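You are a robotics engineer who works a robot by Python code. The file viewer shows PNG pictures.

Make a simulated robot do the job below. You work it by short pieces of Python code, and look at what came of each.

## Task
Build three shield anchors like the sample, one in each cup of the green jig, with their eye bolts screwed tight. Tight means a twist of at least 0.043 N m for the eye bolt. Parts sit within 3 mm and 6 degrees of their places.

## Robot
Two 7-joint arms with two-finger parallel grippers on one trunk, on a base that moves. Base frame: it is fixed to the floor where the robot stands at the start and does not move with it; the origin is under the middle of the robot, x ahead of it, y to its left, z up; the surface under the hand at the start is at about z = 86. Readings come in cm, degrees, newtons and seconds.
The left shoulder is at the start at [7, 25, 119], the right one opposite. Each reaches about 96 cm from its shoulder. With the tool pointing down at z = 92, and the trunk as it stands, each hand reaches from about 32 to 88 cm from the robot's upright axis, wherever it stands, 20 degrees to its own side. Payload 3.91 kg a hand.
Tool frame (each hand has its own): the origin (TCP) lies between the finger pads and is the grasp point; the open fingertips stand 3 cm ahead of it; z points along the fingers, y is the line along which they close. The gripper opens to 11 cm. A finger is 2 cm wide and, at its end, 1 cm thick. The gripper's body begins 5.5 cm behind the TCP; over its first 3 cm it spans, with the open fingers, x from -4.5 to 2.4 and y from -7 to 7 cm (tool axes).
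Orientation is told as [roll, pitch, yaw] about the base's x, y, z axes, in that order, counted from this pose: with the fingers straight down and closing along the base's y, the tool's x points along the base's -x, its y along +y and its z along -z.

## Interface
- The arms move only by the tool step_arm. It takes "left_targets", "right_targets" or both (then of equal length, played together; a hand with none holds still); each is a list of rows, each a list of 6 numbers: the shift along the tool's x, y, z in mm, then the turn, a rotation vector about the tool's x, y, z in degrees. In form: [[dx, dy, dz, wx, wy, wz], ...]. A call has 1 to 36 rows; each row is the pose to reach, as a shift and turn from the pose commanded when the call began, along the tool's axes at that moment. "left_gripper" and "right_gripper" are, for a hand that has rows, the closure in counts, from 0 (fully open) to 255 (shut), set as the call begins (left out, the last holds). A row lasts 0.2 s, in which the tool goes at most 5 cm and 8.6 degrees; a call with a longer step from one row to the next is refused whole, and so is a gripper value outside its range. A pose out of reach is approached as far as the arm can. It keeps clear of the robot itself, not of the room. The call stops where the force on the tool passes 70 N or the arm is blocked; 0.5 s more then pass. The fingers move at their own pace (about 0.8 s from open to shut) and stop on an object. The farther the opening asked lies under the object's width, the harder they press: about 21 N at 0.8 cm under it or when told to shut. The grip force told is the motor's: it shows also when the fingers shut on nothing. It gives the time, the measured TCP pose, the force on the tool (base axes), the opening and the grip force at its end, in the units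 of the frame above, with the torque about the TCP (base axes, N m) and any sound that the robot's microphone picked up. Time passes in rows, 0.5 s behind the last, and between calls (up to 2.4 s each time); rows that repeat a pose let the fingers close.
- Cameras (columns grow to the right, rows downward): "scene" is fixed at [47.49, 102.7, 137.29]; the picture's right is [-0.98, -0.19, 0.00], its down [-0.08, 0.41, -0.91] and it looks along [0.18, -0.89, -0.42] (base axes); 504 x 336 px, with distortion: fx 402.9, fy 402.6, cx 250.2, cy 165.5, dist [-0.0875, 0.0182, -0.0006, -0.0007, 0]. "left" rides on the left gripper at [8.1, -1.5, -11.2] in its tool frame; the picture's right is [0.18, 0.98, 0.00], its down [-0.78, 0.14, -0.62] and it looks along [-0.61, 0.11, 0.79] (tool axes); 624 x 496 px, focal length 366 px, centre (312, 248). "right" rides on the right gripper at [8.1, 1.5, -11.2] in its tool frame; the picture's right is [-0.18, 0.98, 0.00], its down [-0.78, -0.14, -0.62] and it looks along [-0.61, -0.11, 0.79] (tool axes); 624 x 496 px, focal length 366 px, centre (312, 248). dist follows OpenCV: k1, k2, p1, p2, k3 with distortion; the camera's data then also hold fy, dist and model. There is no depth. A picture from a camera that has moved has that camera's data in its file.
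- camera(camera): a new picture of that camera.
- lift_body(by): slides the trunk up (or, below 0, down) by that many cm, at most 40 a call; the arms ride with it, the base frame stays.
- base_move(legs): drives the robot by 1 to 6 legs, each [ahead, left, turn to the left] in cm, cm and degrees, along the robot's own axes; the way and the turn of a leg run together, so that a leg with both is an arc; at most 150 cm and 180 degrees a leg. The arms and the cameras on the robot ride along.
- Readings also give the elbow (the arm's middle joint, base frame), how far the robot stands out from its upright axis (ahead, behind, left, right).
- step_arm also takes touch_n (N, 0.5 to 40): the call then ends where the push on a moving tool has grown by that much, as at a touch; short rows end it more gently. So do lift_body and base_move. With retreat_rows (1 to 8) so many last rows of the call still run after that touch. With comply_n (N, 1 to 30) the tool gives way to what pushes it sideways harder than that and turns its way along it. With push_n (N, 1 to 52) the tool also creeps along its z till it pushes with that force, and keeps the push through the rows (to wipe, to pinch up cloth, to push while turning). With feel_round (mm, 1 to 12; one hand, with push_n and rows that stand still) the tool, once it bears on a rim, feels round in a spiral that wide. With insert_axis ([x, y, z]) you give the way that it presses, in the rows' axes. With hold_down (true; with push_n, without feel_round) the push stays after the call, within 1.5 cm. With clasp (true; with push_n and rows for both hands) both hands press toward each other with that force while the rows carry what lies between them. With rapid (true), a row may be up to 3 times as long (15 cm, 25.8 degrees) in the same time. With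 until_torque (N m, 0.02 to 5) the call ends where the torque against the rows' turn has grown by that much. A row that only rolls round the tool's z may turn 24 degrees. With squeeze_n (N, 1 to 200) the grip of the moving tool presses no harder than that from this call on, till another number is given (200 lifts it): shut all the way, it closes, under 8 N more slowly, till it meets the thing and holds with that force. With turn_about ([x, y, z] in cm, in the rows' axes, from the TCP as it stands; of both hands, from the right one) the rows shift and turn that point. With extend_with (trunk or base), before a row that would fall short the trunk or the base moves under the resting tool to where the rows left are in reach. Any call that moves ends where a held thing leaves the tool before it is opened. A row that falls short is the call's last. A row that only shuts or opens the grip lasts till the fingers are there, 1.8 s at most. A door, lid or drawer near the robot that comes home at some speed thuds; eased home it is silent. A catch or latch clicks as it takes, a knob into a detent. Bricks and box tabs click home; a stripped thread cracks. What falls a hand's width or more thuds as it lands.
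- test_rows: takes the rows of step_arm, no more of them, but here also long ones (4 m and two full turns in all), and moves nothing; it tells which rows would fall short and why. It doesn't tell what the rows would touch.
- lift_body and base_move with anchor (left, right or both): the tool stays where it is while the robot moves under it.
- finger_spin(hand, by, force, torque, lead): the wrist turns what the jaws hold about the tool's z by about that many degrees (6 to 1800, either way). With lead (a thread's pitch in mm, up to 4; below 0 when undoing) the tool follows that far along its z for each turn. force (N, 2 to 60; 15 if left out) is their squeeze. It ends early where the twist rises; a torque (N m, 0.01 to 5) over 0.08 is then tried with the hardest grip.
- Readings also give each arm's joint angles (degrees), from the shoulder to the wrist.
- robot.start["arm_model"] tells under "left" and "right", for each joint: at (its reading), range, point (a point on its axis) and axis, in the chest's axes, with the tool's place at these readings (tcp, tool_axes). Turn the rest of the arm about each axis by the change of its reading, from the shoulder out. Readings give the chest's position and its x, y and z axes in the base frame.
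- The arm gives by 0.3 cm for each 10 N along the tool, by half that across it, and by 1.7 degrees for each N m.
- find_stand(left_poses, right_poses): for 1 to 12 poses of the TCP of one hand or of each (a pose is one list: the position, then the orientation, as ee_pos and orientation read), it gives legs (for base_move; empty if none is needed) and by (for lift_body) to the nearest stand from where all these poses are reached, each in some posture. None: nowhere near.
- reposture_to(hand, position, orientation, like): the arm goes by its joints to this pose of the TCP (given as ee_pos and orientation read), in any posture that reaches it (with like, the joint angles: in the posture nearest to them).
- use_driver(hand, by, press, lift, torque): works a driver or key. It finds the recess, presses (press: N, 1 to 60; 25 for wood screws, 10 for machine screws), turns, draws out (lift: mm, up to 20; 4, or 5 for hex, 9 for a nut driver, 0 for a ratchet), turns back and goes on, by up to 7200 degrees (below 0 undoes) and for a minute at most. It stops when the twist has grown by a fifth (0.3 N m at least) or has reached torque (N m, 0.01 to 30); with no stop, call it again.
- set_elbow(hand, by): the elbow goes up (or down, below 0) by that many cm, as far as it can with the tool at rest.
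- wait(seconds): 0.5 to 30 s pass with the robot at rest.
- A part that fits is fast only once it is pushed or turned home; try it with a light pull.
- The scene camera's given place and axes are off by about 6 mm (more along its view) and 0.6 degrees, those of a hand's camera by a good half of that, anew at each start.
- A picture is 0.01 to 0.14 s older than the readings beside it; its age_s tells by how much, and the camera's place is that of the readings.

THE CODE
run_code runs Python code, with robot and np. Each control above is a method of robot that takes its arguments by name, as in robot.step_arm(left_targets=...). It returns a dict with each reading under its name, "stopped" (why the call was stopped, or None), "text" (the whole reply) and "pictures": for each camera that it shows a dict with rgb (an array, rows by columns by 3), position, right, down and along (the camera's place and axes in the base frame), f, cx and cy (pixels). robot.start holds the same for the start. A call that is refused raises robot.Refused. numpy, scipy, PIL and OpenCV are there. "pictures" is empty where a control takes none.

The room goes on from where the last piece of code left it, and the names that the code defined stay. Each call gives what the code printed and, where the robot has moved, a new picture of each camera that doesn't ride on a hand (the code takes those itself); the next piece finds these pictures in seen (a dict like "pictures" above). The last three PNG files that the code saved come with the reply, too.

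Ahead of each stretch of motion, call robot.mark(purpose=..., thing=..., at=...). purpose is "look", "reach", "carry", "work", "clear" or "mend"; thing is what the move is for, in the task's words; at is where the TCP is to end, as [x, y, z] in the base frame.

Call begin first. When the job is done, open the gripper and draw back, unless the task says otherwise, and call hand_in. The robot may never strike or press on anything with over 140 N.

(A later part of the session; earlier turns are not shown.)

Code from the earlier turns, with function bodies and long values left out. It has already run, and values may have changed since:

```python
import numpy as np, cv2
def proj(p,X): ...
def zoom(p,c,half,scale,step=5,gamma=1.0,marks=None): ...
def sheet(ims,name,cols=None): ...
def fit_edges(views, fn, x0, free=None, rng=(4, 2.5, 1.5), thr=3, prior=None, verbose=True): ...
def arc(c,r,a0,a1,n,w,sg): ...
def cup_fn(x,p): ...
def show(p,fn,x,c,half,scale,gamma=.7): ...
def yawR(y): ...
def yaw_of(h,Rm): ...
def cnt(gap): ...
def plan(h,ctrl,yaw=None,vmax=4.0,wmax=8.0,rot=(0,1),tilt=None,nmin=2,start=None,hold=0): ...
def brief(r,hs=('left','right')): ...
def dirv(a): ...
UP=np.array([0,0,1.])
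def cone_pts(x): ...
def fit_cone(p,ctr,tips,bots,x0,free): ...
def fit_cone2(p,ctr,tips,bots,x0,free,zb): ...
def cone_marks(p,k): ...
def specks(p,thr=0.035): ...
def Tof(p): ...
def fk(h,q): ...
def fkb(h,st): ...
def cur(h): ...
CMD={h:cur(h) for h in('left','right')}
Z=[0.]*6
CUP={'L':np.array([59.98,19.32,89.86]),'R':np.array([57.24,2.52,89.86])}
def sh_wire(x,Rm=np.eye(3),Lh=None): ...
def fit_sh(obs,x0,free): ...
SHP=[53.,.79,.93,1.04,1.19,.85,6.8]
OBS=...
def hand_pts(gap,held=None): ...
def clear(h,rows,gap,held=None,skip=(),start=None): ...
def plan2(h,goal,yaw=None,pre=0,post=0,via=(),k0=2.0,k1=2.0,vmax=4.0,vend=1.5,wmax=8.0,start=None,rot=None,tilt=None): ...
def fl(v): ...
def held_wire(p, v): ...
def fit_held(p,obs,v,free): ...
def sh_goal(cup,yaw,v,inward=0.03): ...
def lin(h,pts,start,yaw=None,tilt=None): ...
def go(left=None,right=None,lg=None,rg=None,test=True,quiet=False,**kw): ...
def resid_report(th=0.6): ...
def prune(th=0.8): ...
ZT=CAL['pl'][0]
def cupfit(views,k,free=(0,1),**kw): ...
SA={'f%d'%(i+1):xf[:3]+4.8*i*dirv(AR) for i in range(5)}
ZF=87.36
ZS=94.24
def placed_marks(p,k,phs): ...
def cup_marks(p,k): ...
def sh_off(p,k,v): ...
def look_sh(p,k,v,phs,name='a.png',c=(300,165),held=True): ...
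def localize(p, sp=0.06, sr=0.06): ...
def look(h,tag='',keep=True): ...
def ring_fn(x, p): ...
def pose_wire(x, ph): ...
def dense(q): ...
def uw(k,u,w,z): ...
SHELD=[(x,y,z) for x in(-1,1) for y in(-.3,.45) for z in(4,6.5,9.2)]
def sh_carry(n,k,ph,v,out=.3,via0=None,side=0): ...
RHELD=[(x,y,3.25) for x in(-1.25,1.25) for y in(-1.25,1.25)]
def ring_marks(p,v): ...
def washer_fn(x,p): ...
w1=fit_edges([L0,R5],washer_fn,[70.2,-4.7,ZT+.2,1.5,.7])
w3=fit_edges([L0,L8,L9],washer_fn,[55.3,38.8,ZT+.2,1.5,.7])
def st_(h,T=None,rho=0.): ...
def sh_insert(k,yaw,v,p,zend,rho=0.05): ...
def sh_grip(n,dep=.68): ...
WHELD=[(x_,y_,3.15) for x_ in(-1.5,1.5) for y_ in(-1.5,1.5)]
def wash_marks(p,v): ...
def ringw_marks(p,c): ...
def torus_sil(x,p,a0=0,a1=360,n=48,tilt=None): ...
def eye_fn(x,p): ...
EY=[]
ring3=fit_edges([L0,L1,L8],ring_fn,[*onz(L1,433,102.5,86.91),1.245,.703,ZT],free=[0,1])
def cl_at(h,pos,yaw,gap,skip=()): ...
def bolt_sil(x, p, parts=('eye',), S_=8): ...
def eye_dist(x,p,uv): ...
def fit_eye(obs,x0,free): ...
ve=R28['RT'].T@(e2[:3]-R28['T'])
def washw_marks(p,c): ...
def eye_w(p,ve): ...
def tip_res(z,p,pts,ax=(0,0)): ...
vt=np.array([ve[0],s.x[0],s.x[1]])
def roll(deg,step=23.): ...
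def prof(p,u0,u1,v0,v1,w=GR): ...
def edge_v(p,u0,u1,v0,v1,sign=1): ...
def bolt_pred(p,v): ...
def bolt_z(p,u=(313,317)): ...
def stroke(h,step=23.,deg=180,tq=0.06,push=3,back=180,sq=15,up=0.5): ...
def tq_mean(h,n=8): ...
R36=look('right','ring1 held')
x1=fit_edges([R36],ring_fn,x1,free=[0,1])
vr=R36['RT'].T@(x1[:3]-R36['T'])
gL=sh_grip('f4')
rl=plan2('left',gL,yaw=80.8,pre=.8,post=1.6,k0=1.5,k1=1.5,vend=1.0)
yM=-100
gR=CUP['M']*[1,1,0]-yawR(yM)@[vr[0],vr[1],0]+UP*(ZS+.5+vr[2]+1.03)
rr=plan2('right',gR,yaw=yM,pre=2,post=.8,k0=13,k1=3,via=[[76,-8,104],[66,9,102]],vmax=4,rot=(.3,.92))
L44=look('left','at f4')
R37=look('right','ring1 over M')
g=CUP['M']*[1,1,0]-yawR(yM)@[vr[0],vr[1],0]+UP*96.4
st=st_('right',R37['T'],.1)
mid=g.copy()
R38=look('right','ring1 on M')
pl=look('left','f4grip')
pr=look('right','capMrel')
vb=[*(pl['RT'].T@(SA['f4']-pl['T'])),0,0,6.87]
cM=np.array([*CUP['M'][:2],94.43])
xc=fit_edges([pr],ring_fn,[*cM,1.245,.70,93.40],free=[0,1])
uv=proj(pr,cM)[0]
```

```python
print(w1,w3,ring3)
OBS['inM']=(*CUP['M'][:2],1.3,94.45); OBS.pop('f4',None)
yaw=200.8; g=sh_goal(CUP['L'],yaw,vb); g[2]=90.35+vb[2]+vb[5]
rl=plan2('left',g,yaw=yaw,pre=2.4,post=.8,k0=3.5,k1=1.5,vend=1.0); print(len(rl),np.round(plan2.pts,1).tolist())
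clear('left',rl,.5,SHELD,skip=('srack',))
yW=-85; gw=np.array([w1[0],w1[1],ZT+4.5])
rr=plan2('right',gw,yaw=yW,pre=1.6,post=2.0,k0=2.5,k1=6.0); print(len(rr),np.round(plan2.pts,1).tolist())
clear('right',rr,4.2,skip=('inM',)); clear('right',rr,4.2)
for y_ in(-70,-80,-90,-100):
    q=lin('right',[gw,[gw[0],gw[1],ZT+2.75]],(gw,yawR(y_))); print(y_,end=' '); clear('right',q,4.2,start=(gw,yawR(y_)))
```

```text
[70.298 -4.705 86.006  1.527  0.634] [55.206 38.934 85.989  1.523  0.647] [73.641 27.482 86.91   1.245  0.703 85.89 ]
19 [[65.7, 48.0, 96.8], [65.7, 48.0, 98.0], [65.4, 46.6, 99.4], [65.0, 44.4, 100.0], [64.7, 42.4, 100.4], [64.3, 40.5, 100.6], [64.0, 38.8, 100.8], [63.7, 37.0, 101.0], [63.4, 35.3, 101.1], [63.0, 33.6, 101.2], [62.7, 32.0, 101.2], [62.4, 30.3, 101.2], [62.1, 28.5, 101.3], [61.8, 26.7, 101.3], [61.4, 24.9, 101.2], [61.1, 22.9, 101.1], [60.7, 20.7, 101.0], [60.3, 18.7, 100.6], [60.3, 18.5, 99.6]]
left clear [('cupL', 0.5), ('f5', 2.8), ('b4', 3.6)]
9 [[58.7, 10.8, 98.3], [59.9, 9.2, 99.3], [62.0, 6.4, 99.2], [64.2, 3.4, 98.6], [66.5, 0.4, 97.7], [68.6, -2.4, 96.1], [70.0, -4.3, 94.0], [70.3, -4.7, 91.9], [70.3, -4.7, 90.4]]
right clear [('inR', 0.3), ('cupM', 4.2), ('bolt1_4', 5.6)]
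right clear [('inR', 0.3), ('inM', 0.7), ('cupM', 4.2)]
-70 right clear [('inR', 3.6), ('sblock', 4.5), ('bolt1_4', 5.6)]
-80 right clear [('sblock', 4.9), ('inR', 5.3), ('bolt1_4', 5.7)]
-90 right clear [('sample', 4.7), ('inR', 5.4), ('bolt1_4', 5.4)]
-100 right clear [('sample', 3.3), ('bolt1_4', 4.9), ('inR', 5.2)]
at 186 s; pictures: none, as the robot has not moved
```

```python
rr=plan2('right',gw,yaw=yW,pre=1.6,post=2.0,k0=2.5,k1=7.0,via=[(67.5,8.0,101.5)]); print(len(rr),np.round(plan2.pts,1).tolist())
c=clear('right',rr,4.2,skip=('inM',))
assert c>1.5
robot.mark(purpose='carry',thing='shield',at=fl(g))
r=go(left=rl,right=rr)
pl=look('left','f4hov'); pr=look('right','w1hov')
sh_off(pl,'L',vb); look_sh(pl,'L',vb,[],c=(305,150))
xw=fit_edges([pr],washer_fn,w1,free=[0,1]); print('washer in tool',pr['RT'].T@(xw[:3]-pr['T']),len(pr['sp']))
uv=proj(pr,xw[:3])[0]
sheet([zoom(pr,uv,(60,60),5,gamma=.7,step=0),zoom(pr,uv,(60,60),5,gamma=.7,step=0,marks=washw_marks(pr,xw[:3]))],'b.png')
```

```text
10 [[58.7, 10.8, 98.3], [59.9, 10.3, 100.1], [62.8, 8.6, 100.9], [65.6, 6.0, 100.9], [67.6, 2.8, 100.4], [69.1, -0.5, 99.4], [70.0, -3.4, 97.0], [70.3, -4.6, 94.1], [70.3, -4.7, 91.9], [70.3, -4.7, 90.4]]
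right clear [('inR', 2.9), ('cupM', 4.2), ('sample', 4.6)]
left T [60.17 18.52 99.47] ori [   0.18   -0.23 -159.56] T-cmd [-0.12 -0.02 -0.1 ] [-0.25  0.15 -0.36] F [-0.7, 1.0, -0.1] gap 0.45 grip 11.0 q6,7 [91.2, 91.5]
right T [70.11 -4.83 90.42] ori [  0.19   0.18 -85.08] T-cmd [-0.19 -0.12  0.03] [ 0.2  -0.17 -0.08] F [-0.1, -0.1, 0.0] gap 4.21 grip 0.0 q6,7 [87.9, -26.7]
t 190.7 stopped  []
foot z 90.2 cup from axis (tangential, outward) [0.04 0.04] T [60.263 18.559 99.423] specks 8
fit [70.305 -4.705 86.006  1.527  0.634] n 64 med 0.24
washer in tool [0.101 0.157 4.399] 9
at 191 s; pictures: scene, a.png, b.png
```

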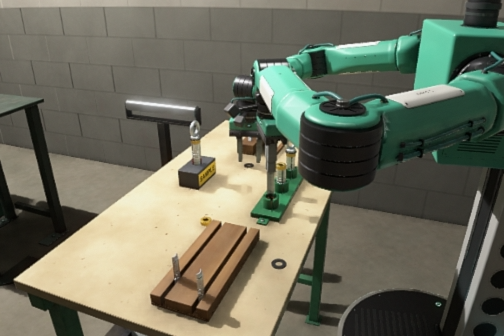

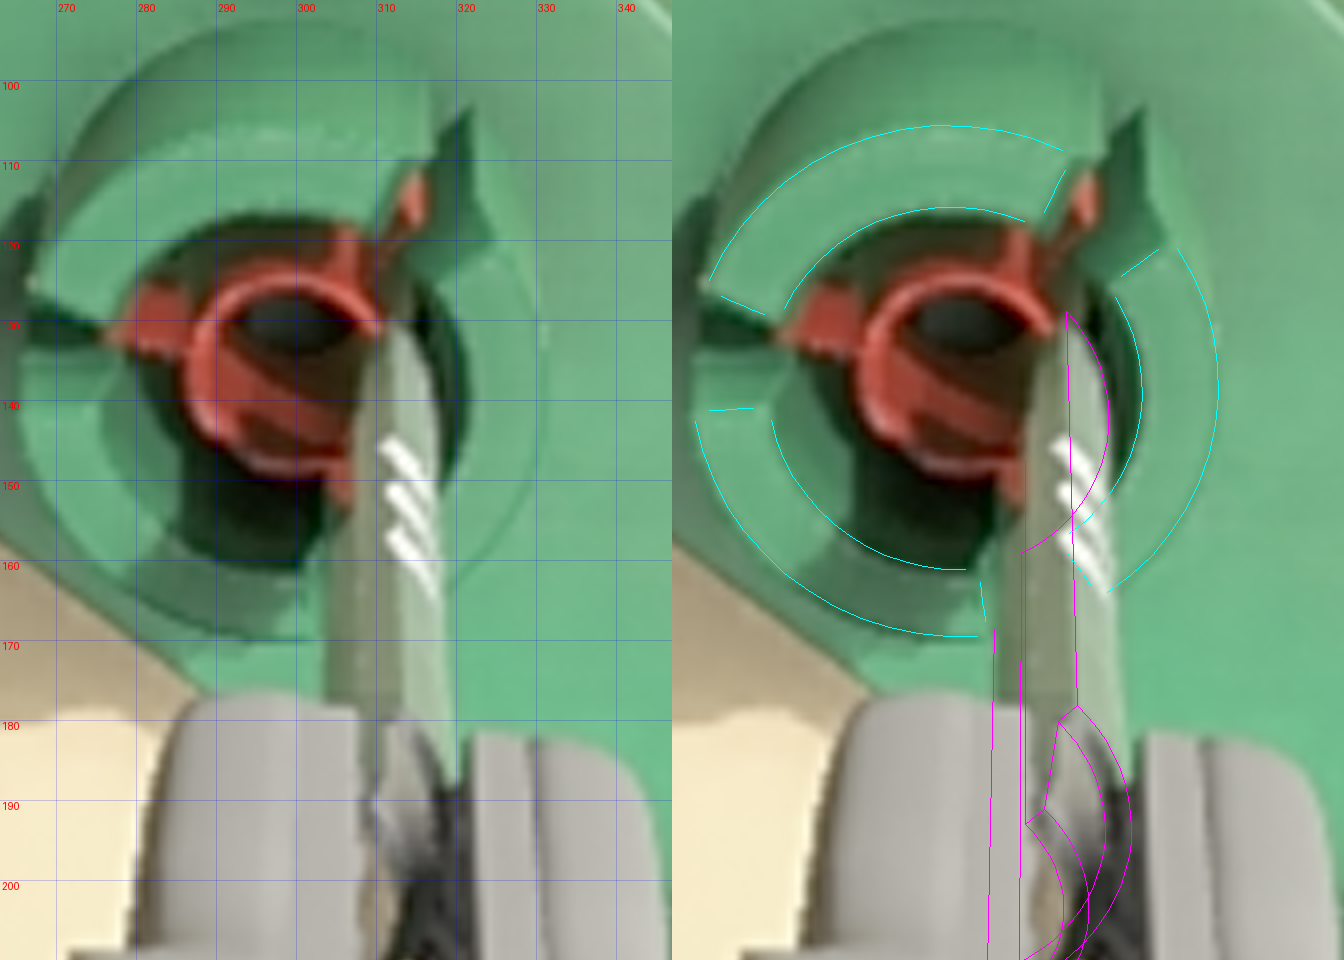

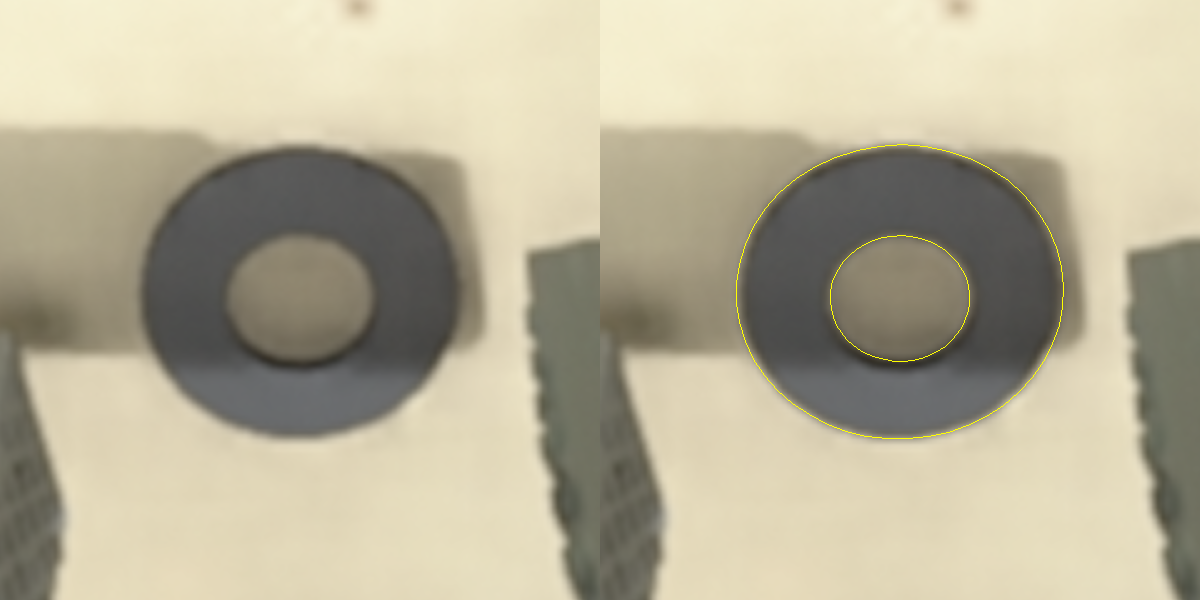

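```python
r,g=sh_insert('L',200.8,vb,pl,ZF+vb[2]+vb[5]-.02)
pl=look('left','f4in'); sh_off(pl,'L',vb); look_sh(pl,'L',vb,[290.8],c=(300,175))
```

```text
left T [60.21 18.56 96.53] ori [   0.2    -0.17 -159.59] T-cmd [-0.08  0.04 -0.03] [-0.25  0.09 -0.39] F [-0.6, -0.2, 0.9] gap 0.45 grip 10.2 q6,7 [89.1, 91.4]
t 192.6 stopped  []
foot z 87.37 cup from axis (tangential, outward) [0.07  0.119] T [60.202 18.621 96.591] specks 8
at 193 s; pictures: scene, a.png
```

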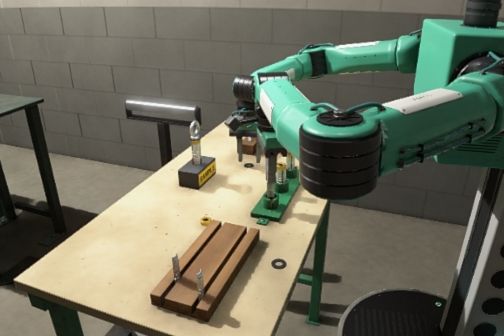

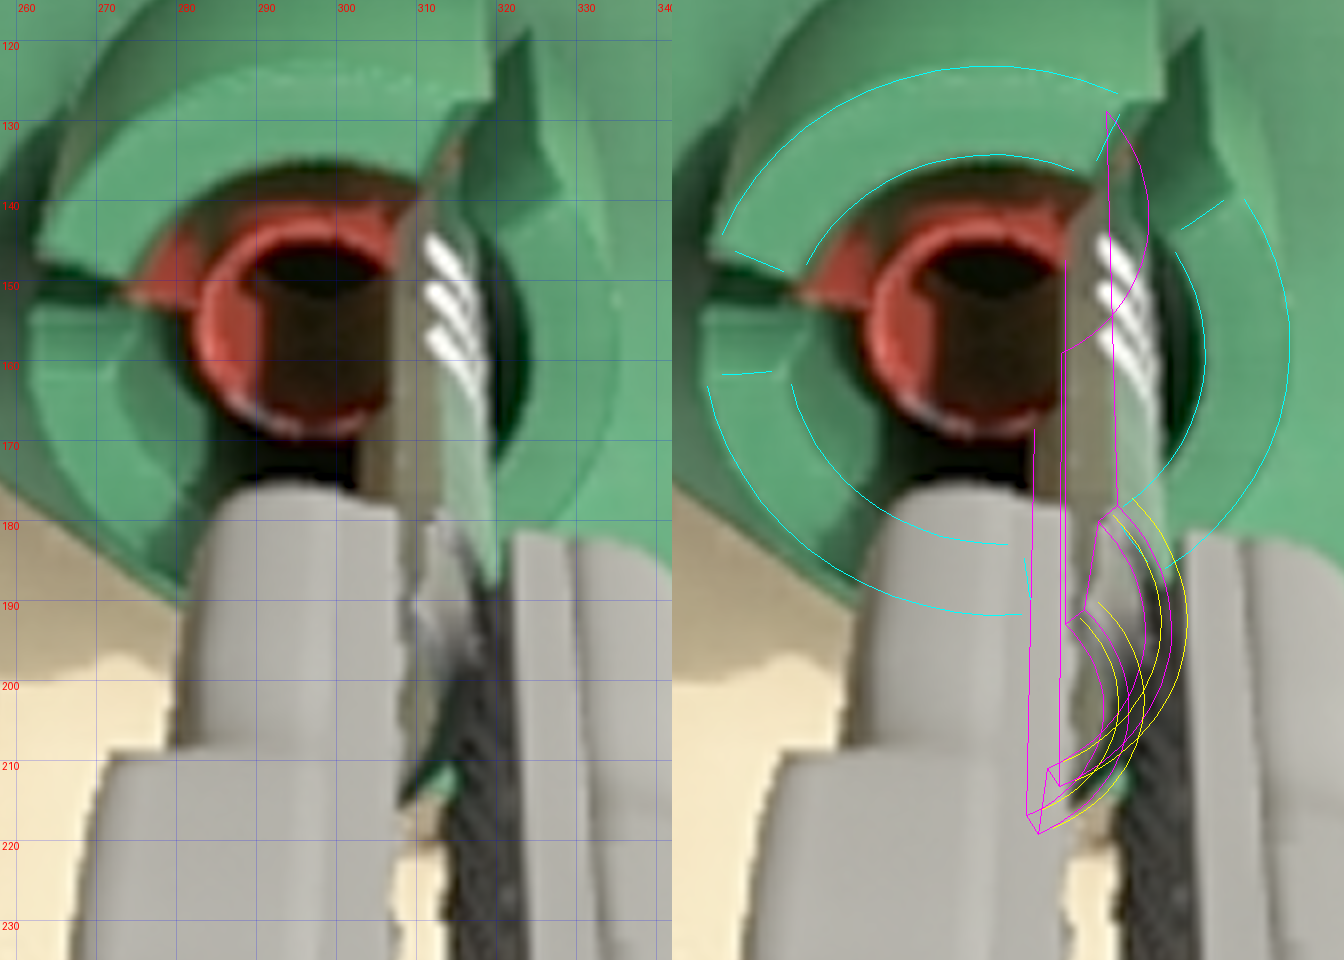

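```python
gw=np.array([xw[0],xw[1],ZT+2.75]); st=st_('right',pr['T'],.1)
mid=gw.copy(); mid[2]=st[0][2]-.4
robot.mark(purpose='reach',thing='washer',at=fl(gw))
r=go(left=[Z],right=lin('right',np.linspace(mid,gw,5),st,yW),lg=1.6,touch_n=2.5)
pl=look('left','f4rel'); pr=look('right','w1down')
look_sh(pl,'L',vb,[290.8],c=(300,175),held=False)
print('washer in tool',pr['RT'].T@(xw[:3]-pr['T']),len(pr['sp']))
uv=proj(pr,xw[:3])[0]
sheet([zoom(pr,uv,(80,60),4,gamma=.7,step=0),zoom(pr,uv,(80,60),4,gamma=.7,step=0,marks=washw_marks(pr,xw[:3]))],'b.png')
```

```text
left T [60.13 18.64 96.43] ori [   0.22   -0.32 -159.55] T-cmd [-0.15  0.11 -0.13] [-0.28  0.21 -0.3 ] F [0.6, -0.4, 0.5] gap 1.57 grip 0.0 q6,7 [89.0, 91.2]
right T [70.31 -4.66 88.98] ori [  0.17   0.18 -85.13] T-cmd [-0.01  0.03  0.34] [ 0.2  -0.15 -0.13] F [0.1, -0.8, 0.1] gap 4.21 grip 0.0 q6,7 [86.9, -27.0]
t 194.3 stopped stopped in row 5 (right hand): the force on the tool changed by as much as was asked; the  []
washer in tool [-0.074  0.007  2.99 ] 8
at 194 s; pictures: scene, a.png, b.png
```

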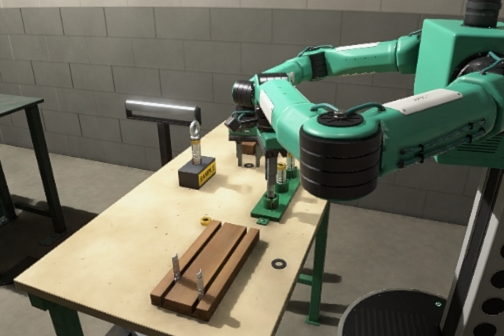

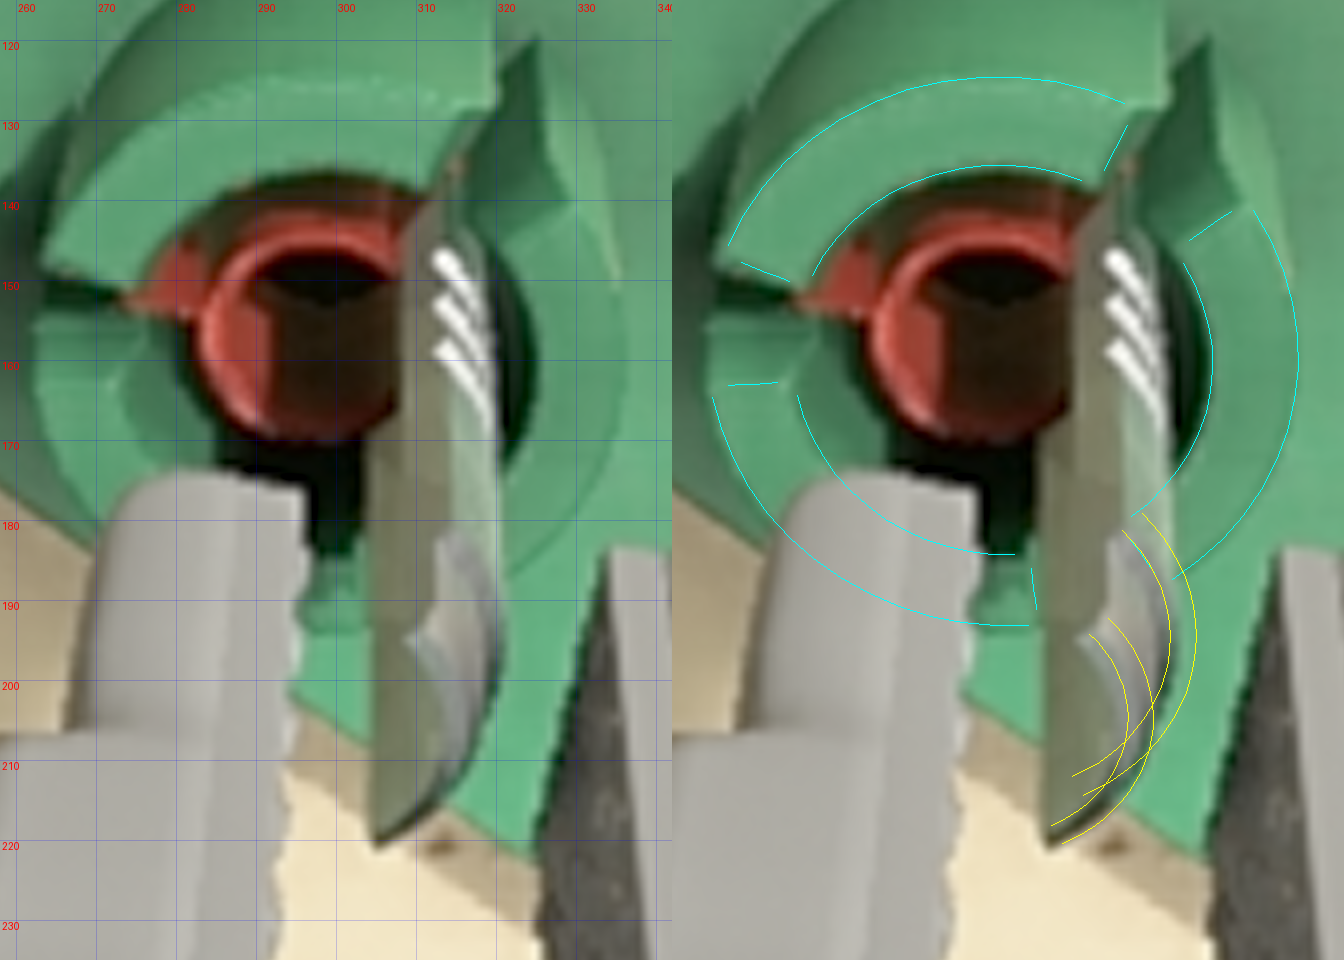

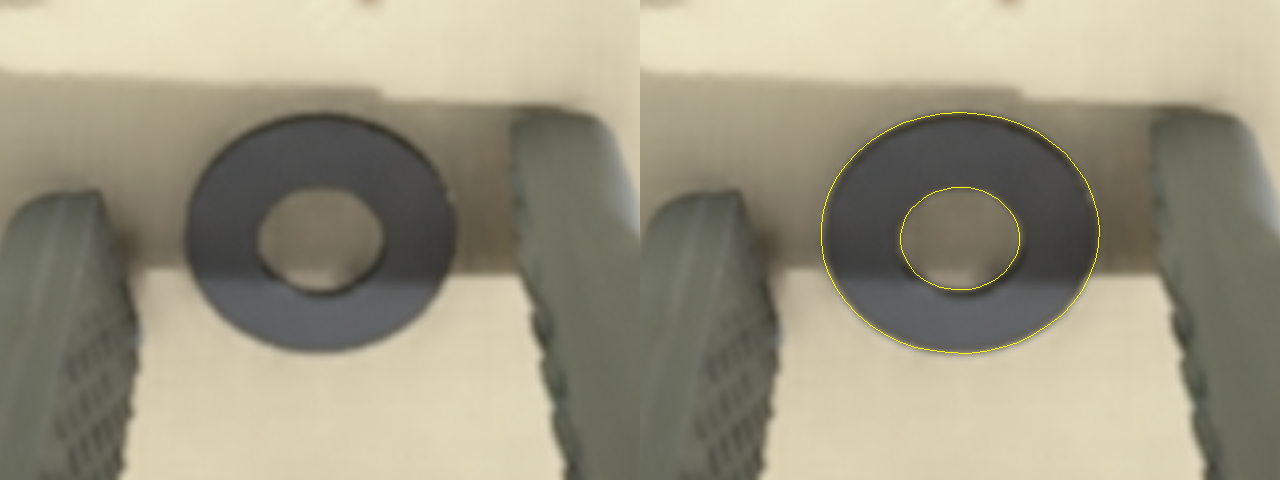

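```python
robot.mark(purpose='reach',thing='washer',at=fl(CMD['right'][0]))
r=go(right=[Z],push_n=2,hold_down=True)
r=go(right=[Z],rg=0,squeeze_n=10,push_n=2)
pr=look('right','w1grip')
xw2=fit_edges([pr],washer_fn,xw,free=[0,1]); vw=pr['RT'].T@(xw2[:3]-pr['T']); print('washer in tool',vw)
uv=proj(pr,xw[:3])[0]
sheet([zoom(pr,uv,(80,60),4,gamma=.7,step=0),zoom(pr,uv,(80,60),4,gamma=.7,step=0,marks=wash_marks(pr,vw))],'b.png')
```

```text
right T [70.31 -4.67 88.98] ori [  0.24   0.18 -85.13] T-cmd [-0.    0.02 -0.  ] [ 0.18 -0.2  -0.11] F [0.0, -1.0, 2.3] gap 4.22 grip 0.1 q6,7 [86.9, -27.0]
t 194.8 stopped  []
right T [70.32 -4.63 89.01] ori [  0.01  -0.11 -84.95] T-cmd [0.   0.05 0.03] [-0.16  0.02  0.08] F [0.0, -1.6, 2.4] gap 2.83 grip 10.3 q6,7 [87.1, -27.2]
t 196.3 stopped  []
fit [70.294 -4.709 86.006  1.527  0.634] n 59 med 0.2
washer in tool [-0.057 -0.013  2.977]
at 196 s; pictures: scene, b.png
```

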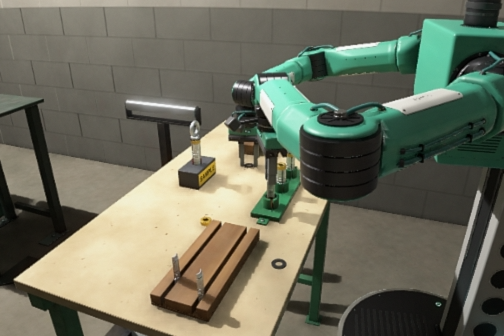

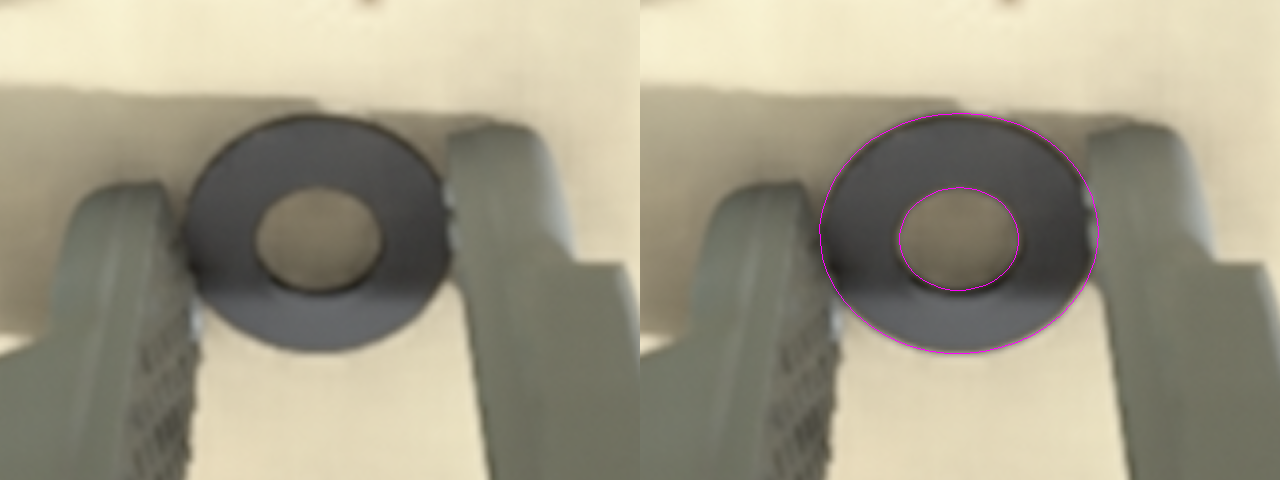

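```python
OBS['inL']=(*CUP['L'][:2],1.2,94.3)
gl=sh_grip('b4')
rl=plan2('left',gl,yaw=80.8,pre=1.6,post=1.6,k0=1.5,k1=2.0,vend=1.2); print(len(rl),np.round(plan2.pts,1).tolist())
c1=clear('left',rl,2.0,skip=('srack','b4','inL')); PL=plan2.pts.copy()
tM=np.array([*(CUP['M'][:2]+[.06,0]),0]); gr=tM-yawR(yW)@(vw*[1,1,0]); gr[2]=98.07
rr=plan2('right',gr,yaw=yW,pre=1.6,post=.6,k0=7.0,k1=1.6,via=[(67.5,8.0,100.5)],vmax=3.0,vend=1.0); print(len(rr),np.round(plan2.pts,1).tolist())
c2=clear('right',rr,2.9,WHELD,skip=('inM',)); clear('right',rr,2.9,WHELD)
assert c1>1 and c2>1.5
robot.mark(purpose='carry',thing='washer',at=fl(gr))
r=go(left=rl,right=rr,lg=2.0)
pl=look('left','b4open'); pr=look('right','w1M')
print('shield in tool',pl['RT'].T@(SA['b4']-pl['T']),len(pl['sp']),len(pr['sp']))
vo=[*(pl['RT'].T@(SA['b4']-pl['T'])),0,0,6.87]
sheet([zoom(pl,(305,175),(42,60),7,gamma=.7,step=10),zoom(pl,(305,175),(42,60),7,gamma=.7,step=0,marks=[proj(pl,w) for w in held_wire(pl,vo)])],'a.png')
uv=proj(pr,pr['T']+pr['RT']@vw)[0]
sheet([zoom(pr,uv,(60,60),5,gamma=.7,step=0),zoom(pr,uv,(60,60),5,gamma=.7,step=0,marks=wash_marks(pr,vw)+ringw_marks(pr,xc[:3])+cup_marks(pr,'M'))],'b.png')
print('washer world',pr['T']+pr['RT']@vw,'cap',xc[:3])
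```

```text
18 [[60.2, 18.6, 97.7], [60.8, 20.1, 98.5], [61.7, 22.5, 98.8], [62.6, 24.7, 98.9], [63.3, 26.7, 99.0], [64.1, 28.6, 99.0], [64.8, 30.5, 99.0], [65.5, 32.3, 99.0], [66.2, 34.1, 99.0], [66.8, 35.9, 99.0], [67.5, 37.7, 99.0], [68.2, 39.5, 98.9], [69.0, 41.5, 98.8], [69.8, 43.5, 98.7], [70.6, 45.7, 98.5], [71.5, 48.1, 98.1], [72.0, 49.4, 97.0], [72.0, 49.4, 95.8]]
left clear [('f5', 2.8), ('cupL', 3.8), ('inM', 3.9)]
12 [[70.3, -4.7, 90.0], [70.3, -4.6, 91.6], [70.2, -4.0, 94.0], [69.7, -2.5, 96.3], [69.0, -0.3, 97.9], [68.0, 2.1, 98.9], [66.7, 4.5, 99.5], [65.0, 6.8, 99.9], [62.9, 8.6, 100.1], [60.6, 10.1, 99.9], [58.9, 10.9, 99.2], [58.7, 10.9, 98.1]]
right clear [('inR', 3.0), ('sample', 4.4), ('cupM', 5.0)]
right clear [('inM', 0.6), ('inR', 3.0), ('sample', 4.4)]
left T [72.12 49.41 95.77] ori [ 0.11  0.23 80.52] T-cmd [ 0.1  -0.02 -0.04] [-0.21  0.15 -0.28] F [0.0, 0.4, 0.8] gap 1.95 grip 0.0 q6,7 [87.7, -79.4]
right T [58.68 11.03 98.04] ori [  0.07  -0.11 -84.98] T-cmd [-0.02  0.11 -0.03] [-0.1  -0.08  0.02] F [-0.2, 0.4, -0.1] gap 2.83 grip 10.4 q6,7 [94.5, -3.9]
t 200.4 stopped  []
shield in tool [ 0.028 -0.677  2.274] 13 6
washer world [58.68  10.981 95.072] cap [58.766 10.869 94.43 ]
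at 200 s; pictures: scene, a.png, b.png
```

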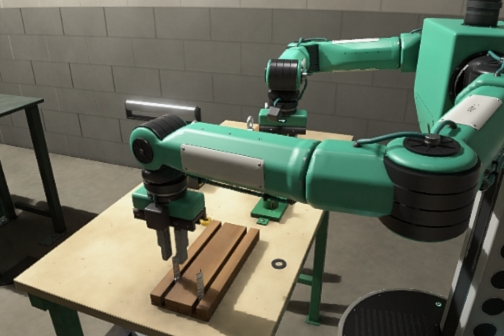

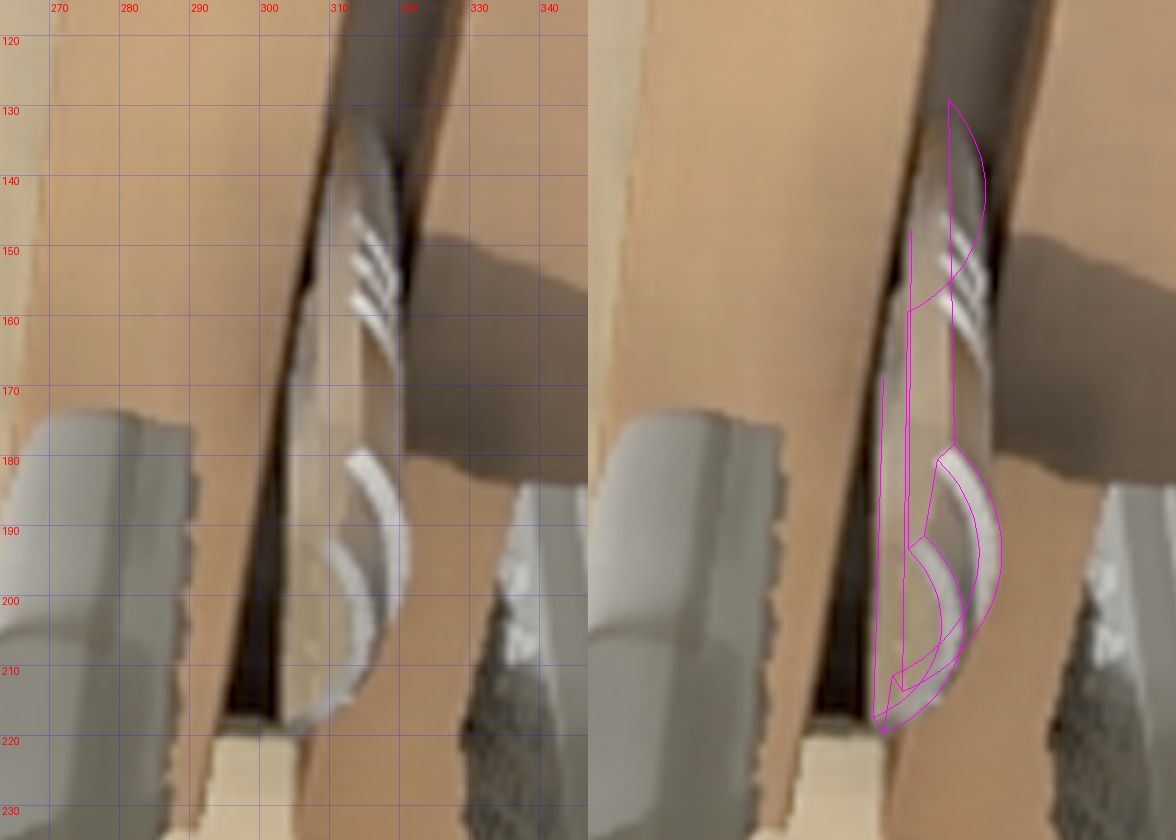

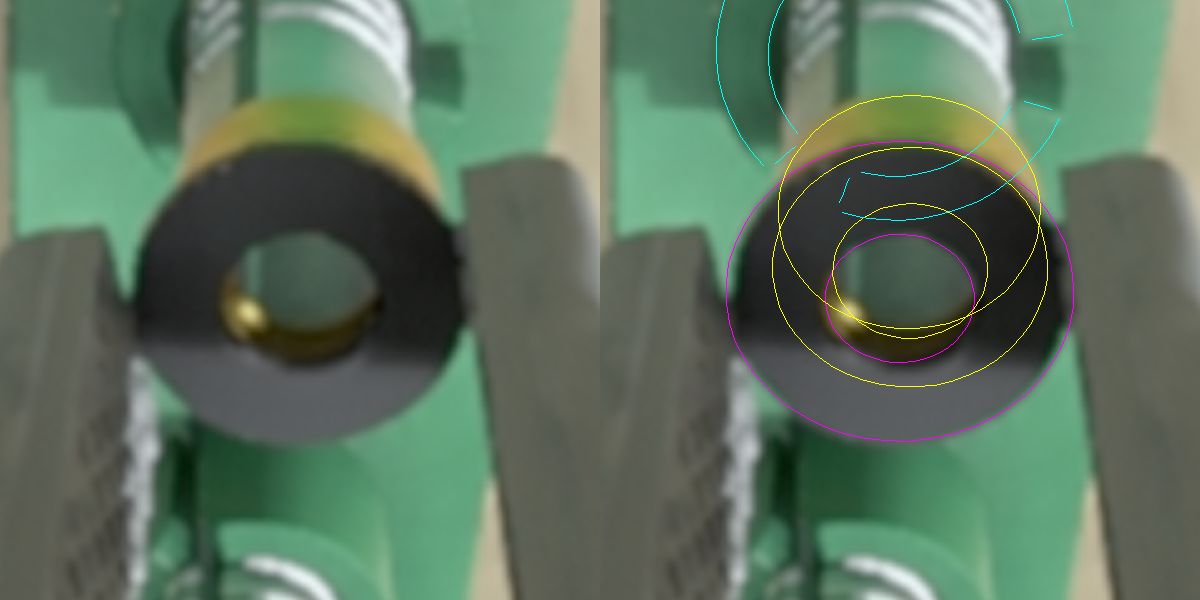

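```python
tM=np.array([58.73,10.86,0]); gr=tM-yawR(yW)@(vw*[1,1,0]); gr[2]=97.3
st=st_('right',pr['T'],.1); mid=gr.copy(); mid[2]=st[0][2]-.15
robot.mark(purpose='carry',thing='washer',at=fl(gr))
r=go(right=lin('right',np.linspace(mid,gr,4),st,yW),touch_n=2.5)
pr=look('right','w1Mdown')
uv=proj(pr,pr['T']+pr['RT']@vw)[0]
sheet([zoom(pr,uv,(60,60),5,gamma=.7,step=0),zoom(pr,uv,(60,60),5,gamma=.7,step=0,marks=wash_marks(pr,vw)+ringw_marks(pr,xc[:3])+cup_marks(pr,'M'))],'b.png')
print('washer world',pr['T']+pr['RT']@vw,'cap',xc[:3],len(pr['sp']))
```

```text
right T [58.71 10.91 97.53] ori [  0.07  -0.2  -84.98] T-cmd [-0.03 -0.    0.22] [-0.19 -0.09  0.02] F [0.2, -0.8, -0.7] gap 2.83 grip 10.2 q6,7 [94.2, -4.1]
t 201.7 stopped stopped in row 4 (right hand): the force on the tool changed by as much as was asked; the  []
washer world [58.75  10.94  94.549] cap [58.766 10.869 94.43 ] 5
at 202 s; pictures: scene, b.png
```

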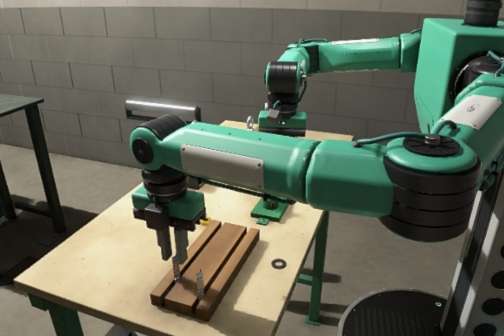

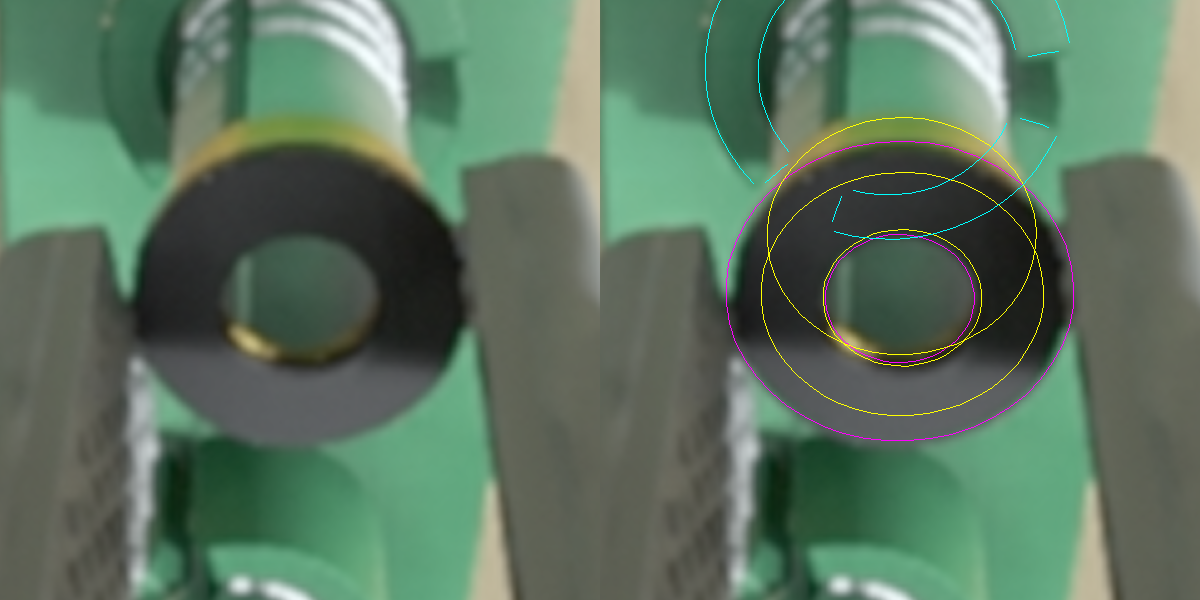

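```python
robot.mark(purpose='reach',thing='shield',at=fl(sh_grip('b4')))
r=go(left=[[0,0.5,0,0,0,0]],right=[Z],lg=0,rg=3.8,squeeze_n=10)
pl=look('left','b4grip'); pr=look('right','w1rel')
vb=[*(pl['RT'].T@(SA['b4']-pl['T'])),0,0,6.87]; print(np.round(vb,2)); vb[1]=-.75; vb[3]=.5
xwM=fit_edges([pr],washer_fn,[58.75,10.9,94.62,1.50,.65],free=[0,1]); print('washer off',xwM[:2]-CUP['M'][:2])
uv=proj(pr,xwM[:3])[0]
sheet([zoom(pr,uv,(60,60),5,gamma=.7,step=0),zoom(pr,uv,(60,60),5,gamma=.7,step=0,marks=washw_marks(pr,xwM[:3])+cup_marks(pr,'M'))],'a.png')
sheet([zoom(pl,(300,165),(42,60),7,gamma=.7,step=10),zoom(pl,(300,165),(42,60),7,gamma=.7,step=0,marks=[proj(pl,w) for w in held_wire(pl,vb)])],'b.png')
print(EY, ve, vt if 'vt' in globals() else None)
```

```text
left T [72.08 49.46 95.74] ori [ 0.33  0.33 80.49] T-cmd [ 0.08  0.03 -0.06] [-0.25  0.36 -0.28] F [0.0, -0.1, 1.5] gap 0.44 grip 12.0 q6,7 [87.8, -79.5]
right T [58.72 10.88 97.55] ori [  0.01  -0.22 -84.98] T-cmd [-0.01 -0.02  0.02] [-0.2  -0.01  0.02] F [0.6, -0.4, 0.2] gap 3.76 grip 0.1 q6,7 [94.2, -4.1]
t 202.8 stopped  []
[ 0.03 -0.71  2.28  0.    0.    6.87]
fit [58.751 10.921 94.62   1.5    0.65 ] n 58 med 0.43
washer off [0.112 0.062]
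[array([ 72.347, -16.753,  95.291,  80.443,   1.663,   0.441]), array([ 71.014, -24.634,  95.32 ,  90.656,   1.667,   0.444]), array([ 69.755, -32.546,  95.273, 100.428,   1.67 ,   0.447])] [-0.012 -0.041  1.486] [-0.012 -0.044 10.318]
at 203 s; pictures: scene, a.png, b.png
```

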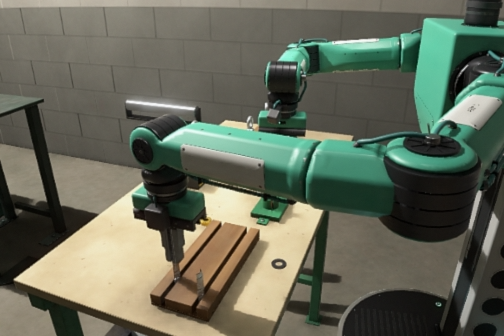

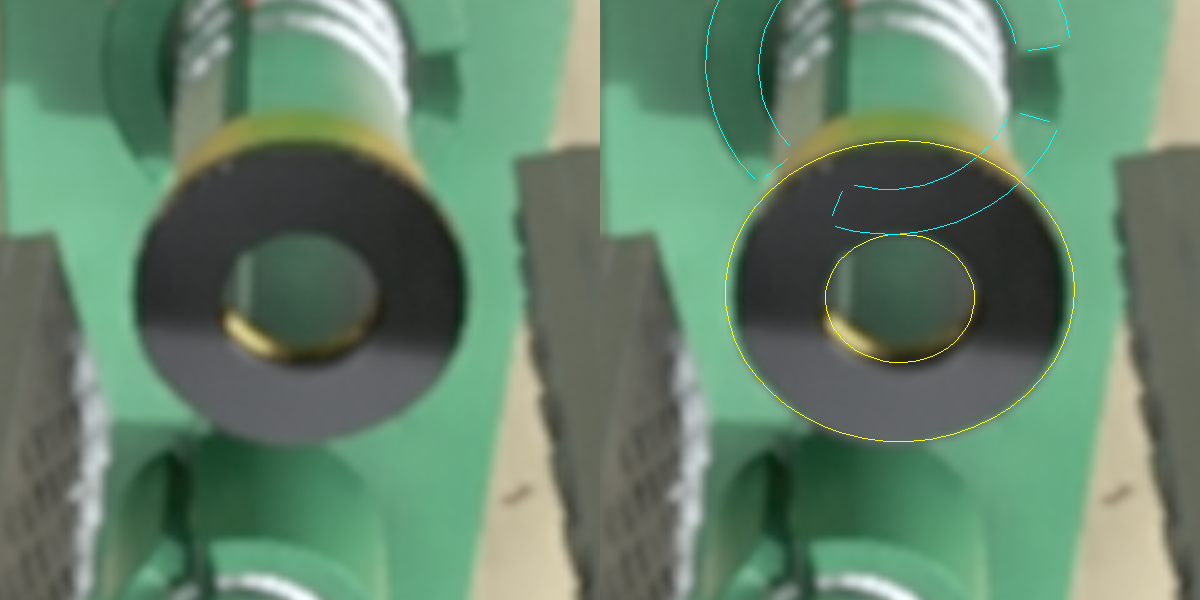

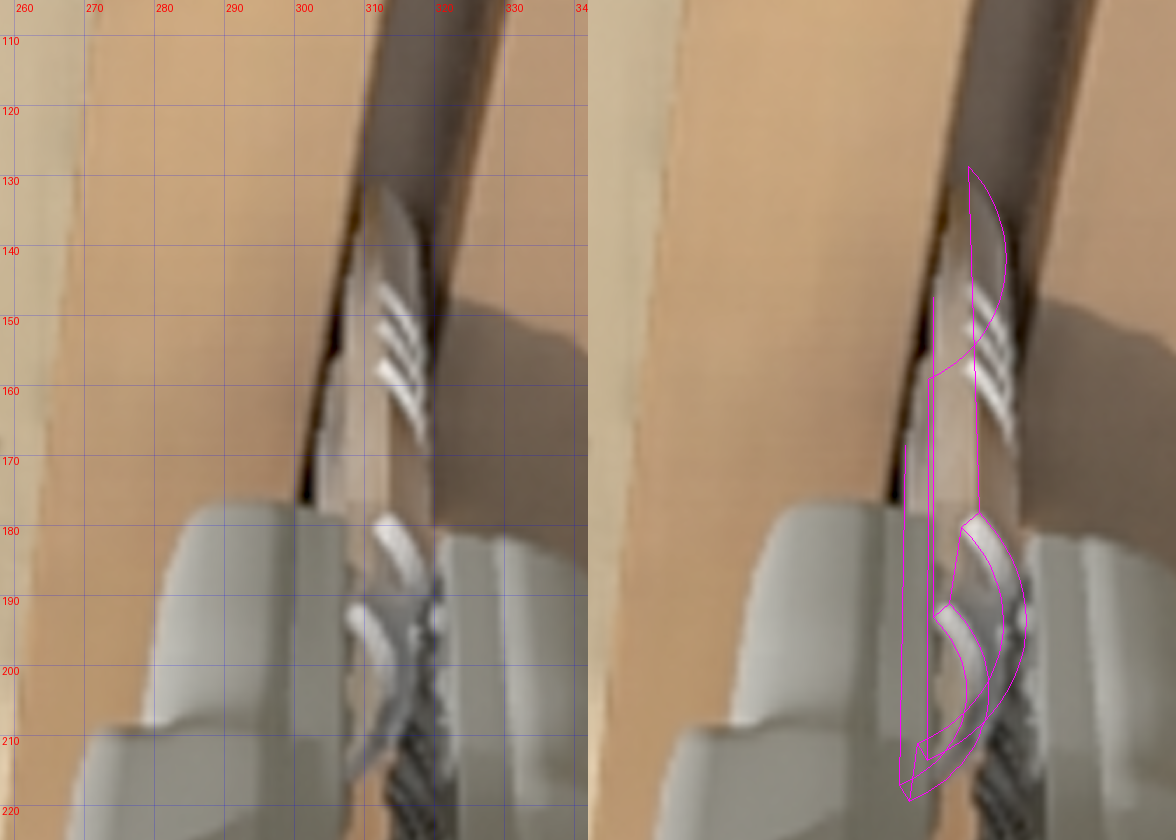

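```python
OBS['inM']=(*CUP['M'][:2],1.75,94.7)
rl,g=sh_carry('b4','L',170.8,vb,via0=(63,36,101.3),side=-25); print(np.round(plan2.pts,1).tolist())
clear('left',rl,.5,SHELD,skip=('srack',))
E=EY[0]; yB=E[3]-180; gb=np.array([E[0]+.05,E[1],101.2])
rr=plan2('right',gb,yaw=yB,pre=1.0,post=0,k0=2.0,k1=1.5,via=[(67.5,6.5,103.5)]); print(len(rr),np.round(plan2.pts,1).tolist())
c2=clear('right',rr,3.8,skip=('inM','bolt1')); clear('right',rr,3.8)
assert c2>1.5
robot.mark(purpose='carry',thing='shield',at=fl(g))
r=go(left=rl,right=rr)
pl=look('left','b4hov'); pr=look('right','B0hov')
sh_off(pl,'L',vb); look_sh(pl,'L',vb,[290.8],c=(295,155))
uv=proj(pr,E[:3])[0]; print(len(pr['sp']))
sheet([zoom(pr,uv,(45,70),6,gamma=.7,step=10),zoom(pr,uv,(45,70),6,gamma=.7,step=0,marks=bolt_sil([*E[:4],1.69,.48],pr))],'b.png')
```

```text
left clear [('cupL', 0.4), ('f5', 3.5), ('cupM', 5.5)]
13 [[57.9, 22.8, 100.4], [58.1, 20.5, 99.9], [59.0, 19.4, 99.5]]
[[72.0, 49.4, 96.7], [72.0, 49.4, 98.0], [71.4, 48.6, 99.8], [69.8, 46.0, 100.8], [67.7, 42.8, 101.2], [65.8, 39.5, 101.2], [63.8, 36.3, 101.2], [62.0, 32.9, 101.1], [60.3, 29.5, 100.9], [58.8, 26.0, 100.7], [57.9, 22.8, 100.4], [58.1, 20.5, 99.9], [59.0, 19.4, 99.5]]
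left clear [('inL', 0.0), ('cupL', 0.4), ('f5', 3.5)]
11 [[58.9, 10.8, 99.1], [60.4, 9.7, 100.6], [62.8, 7.5, 101.6], [65.0, 4.6, 102.3], [66.8, 1.3, 102.6], [68.2, -2.1, 102.8], [69.4, -5.6, 102.8], [70.5, -9.1, 102.7], [71.4, -12.6, 102.4], [72.1, -15.3, 102.0], [72.4, -16.8, 101.2]]
right clear [('inR', 2.1), ('cupM', 5.0), ('inL', 6.1)]
right clear [('inM', 0.2), ('bolt1_2', 1.5), ('bolt1_1', 1.5)]
left T [59.06 19.48 99.53] ori [ 0.21  0.13 80.6 ] T-cmd [0.11 0.03 0.08] [-0.1   0.23 -0.2 ] F [-0.5, 0.2, -0.3] gap 0.49 grip 10.7 q6,7 [92.5, -28.2]
right T [ 72.33 -16.7  101.27] ori [ -0.16   0.05 -99.33] T-cmd [-0.07  0.05  0.07] [0.07 0.15 0.22] F [-0.7, 0.1, -0.3] gap 3.76 grip 0.0 q6,7 [96.6, -23.0]
t 206.5 stopped  []
foot z 90.35 cup from axis (tangential, outward) [ 0.016 -0.202] T [59.062 19.472 99.508] specks 20
21
at 207 s; pictures: scene, a.png, b.png
```

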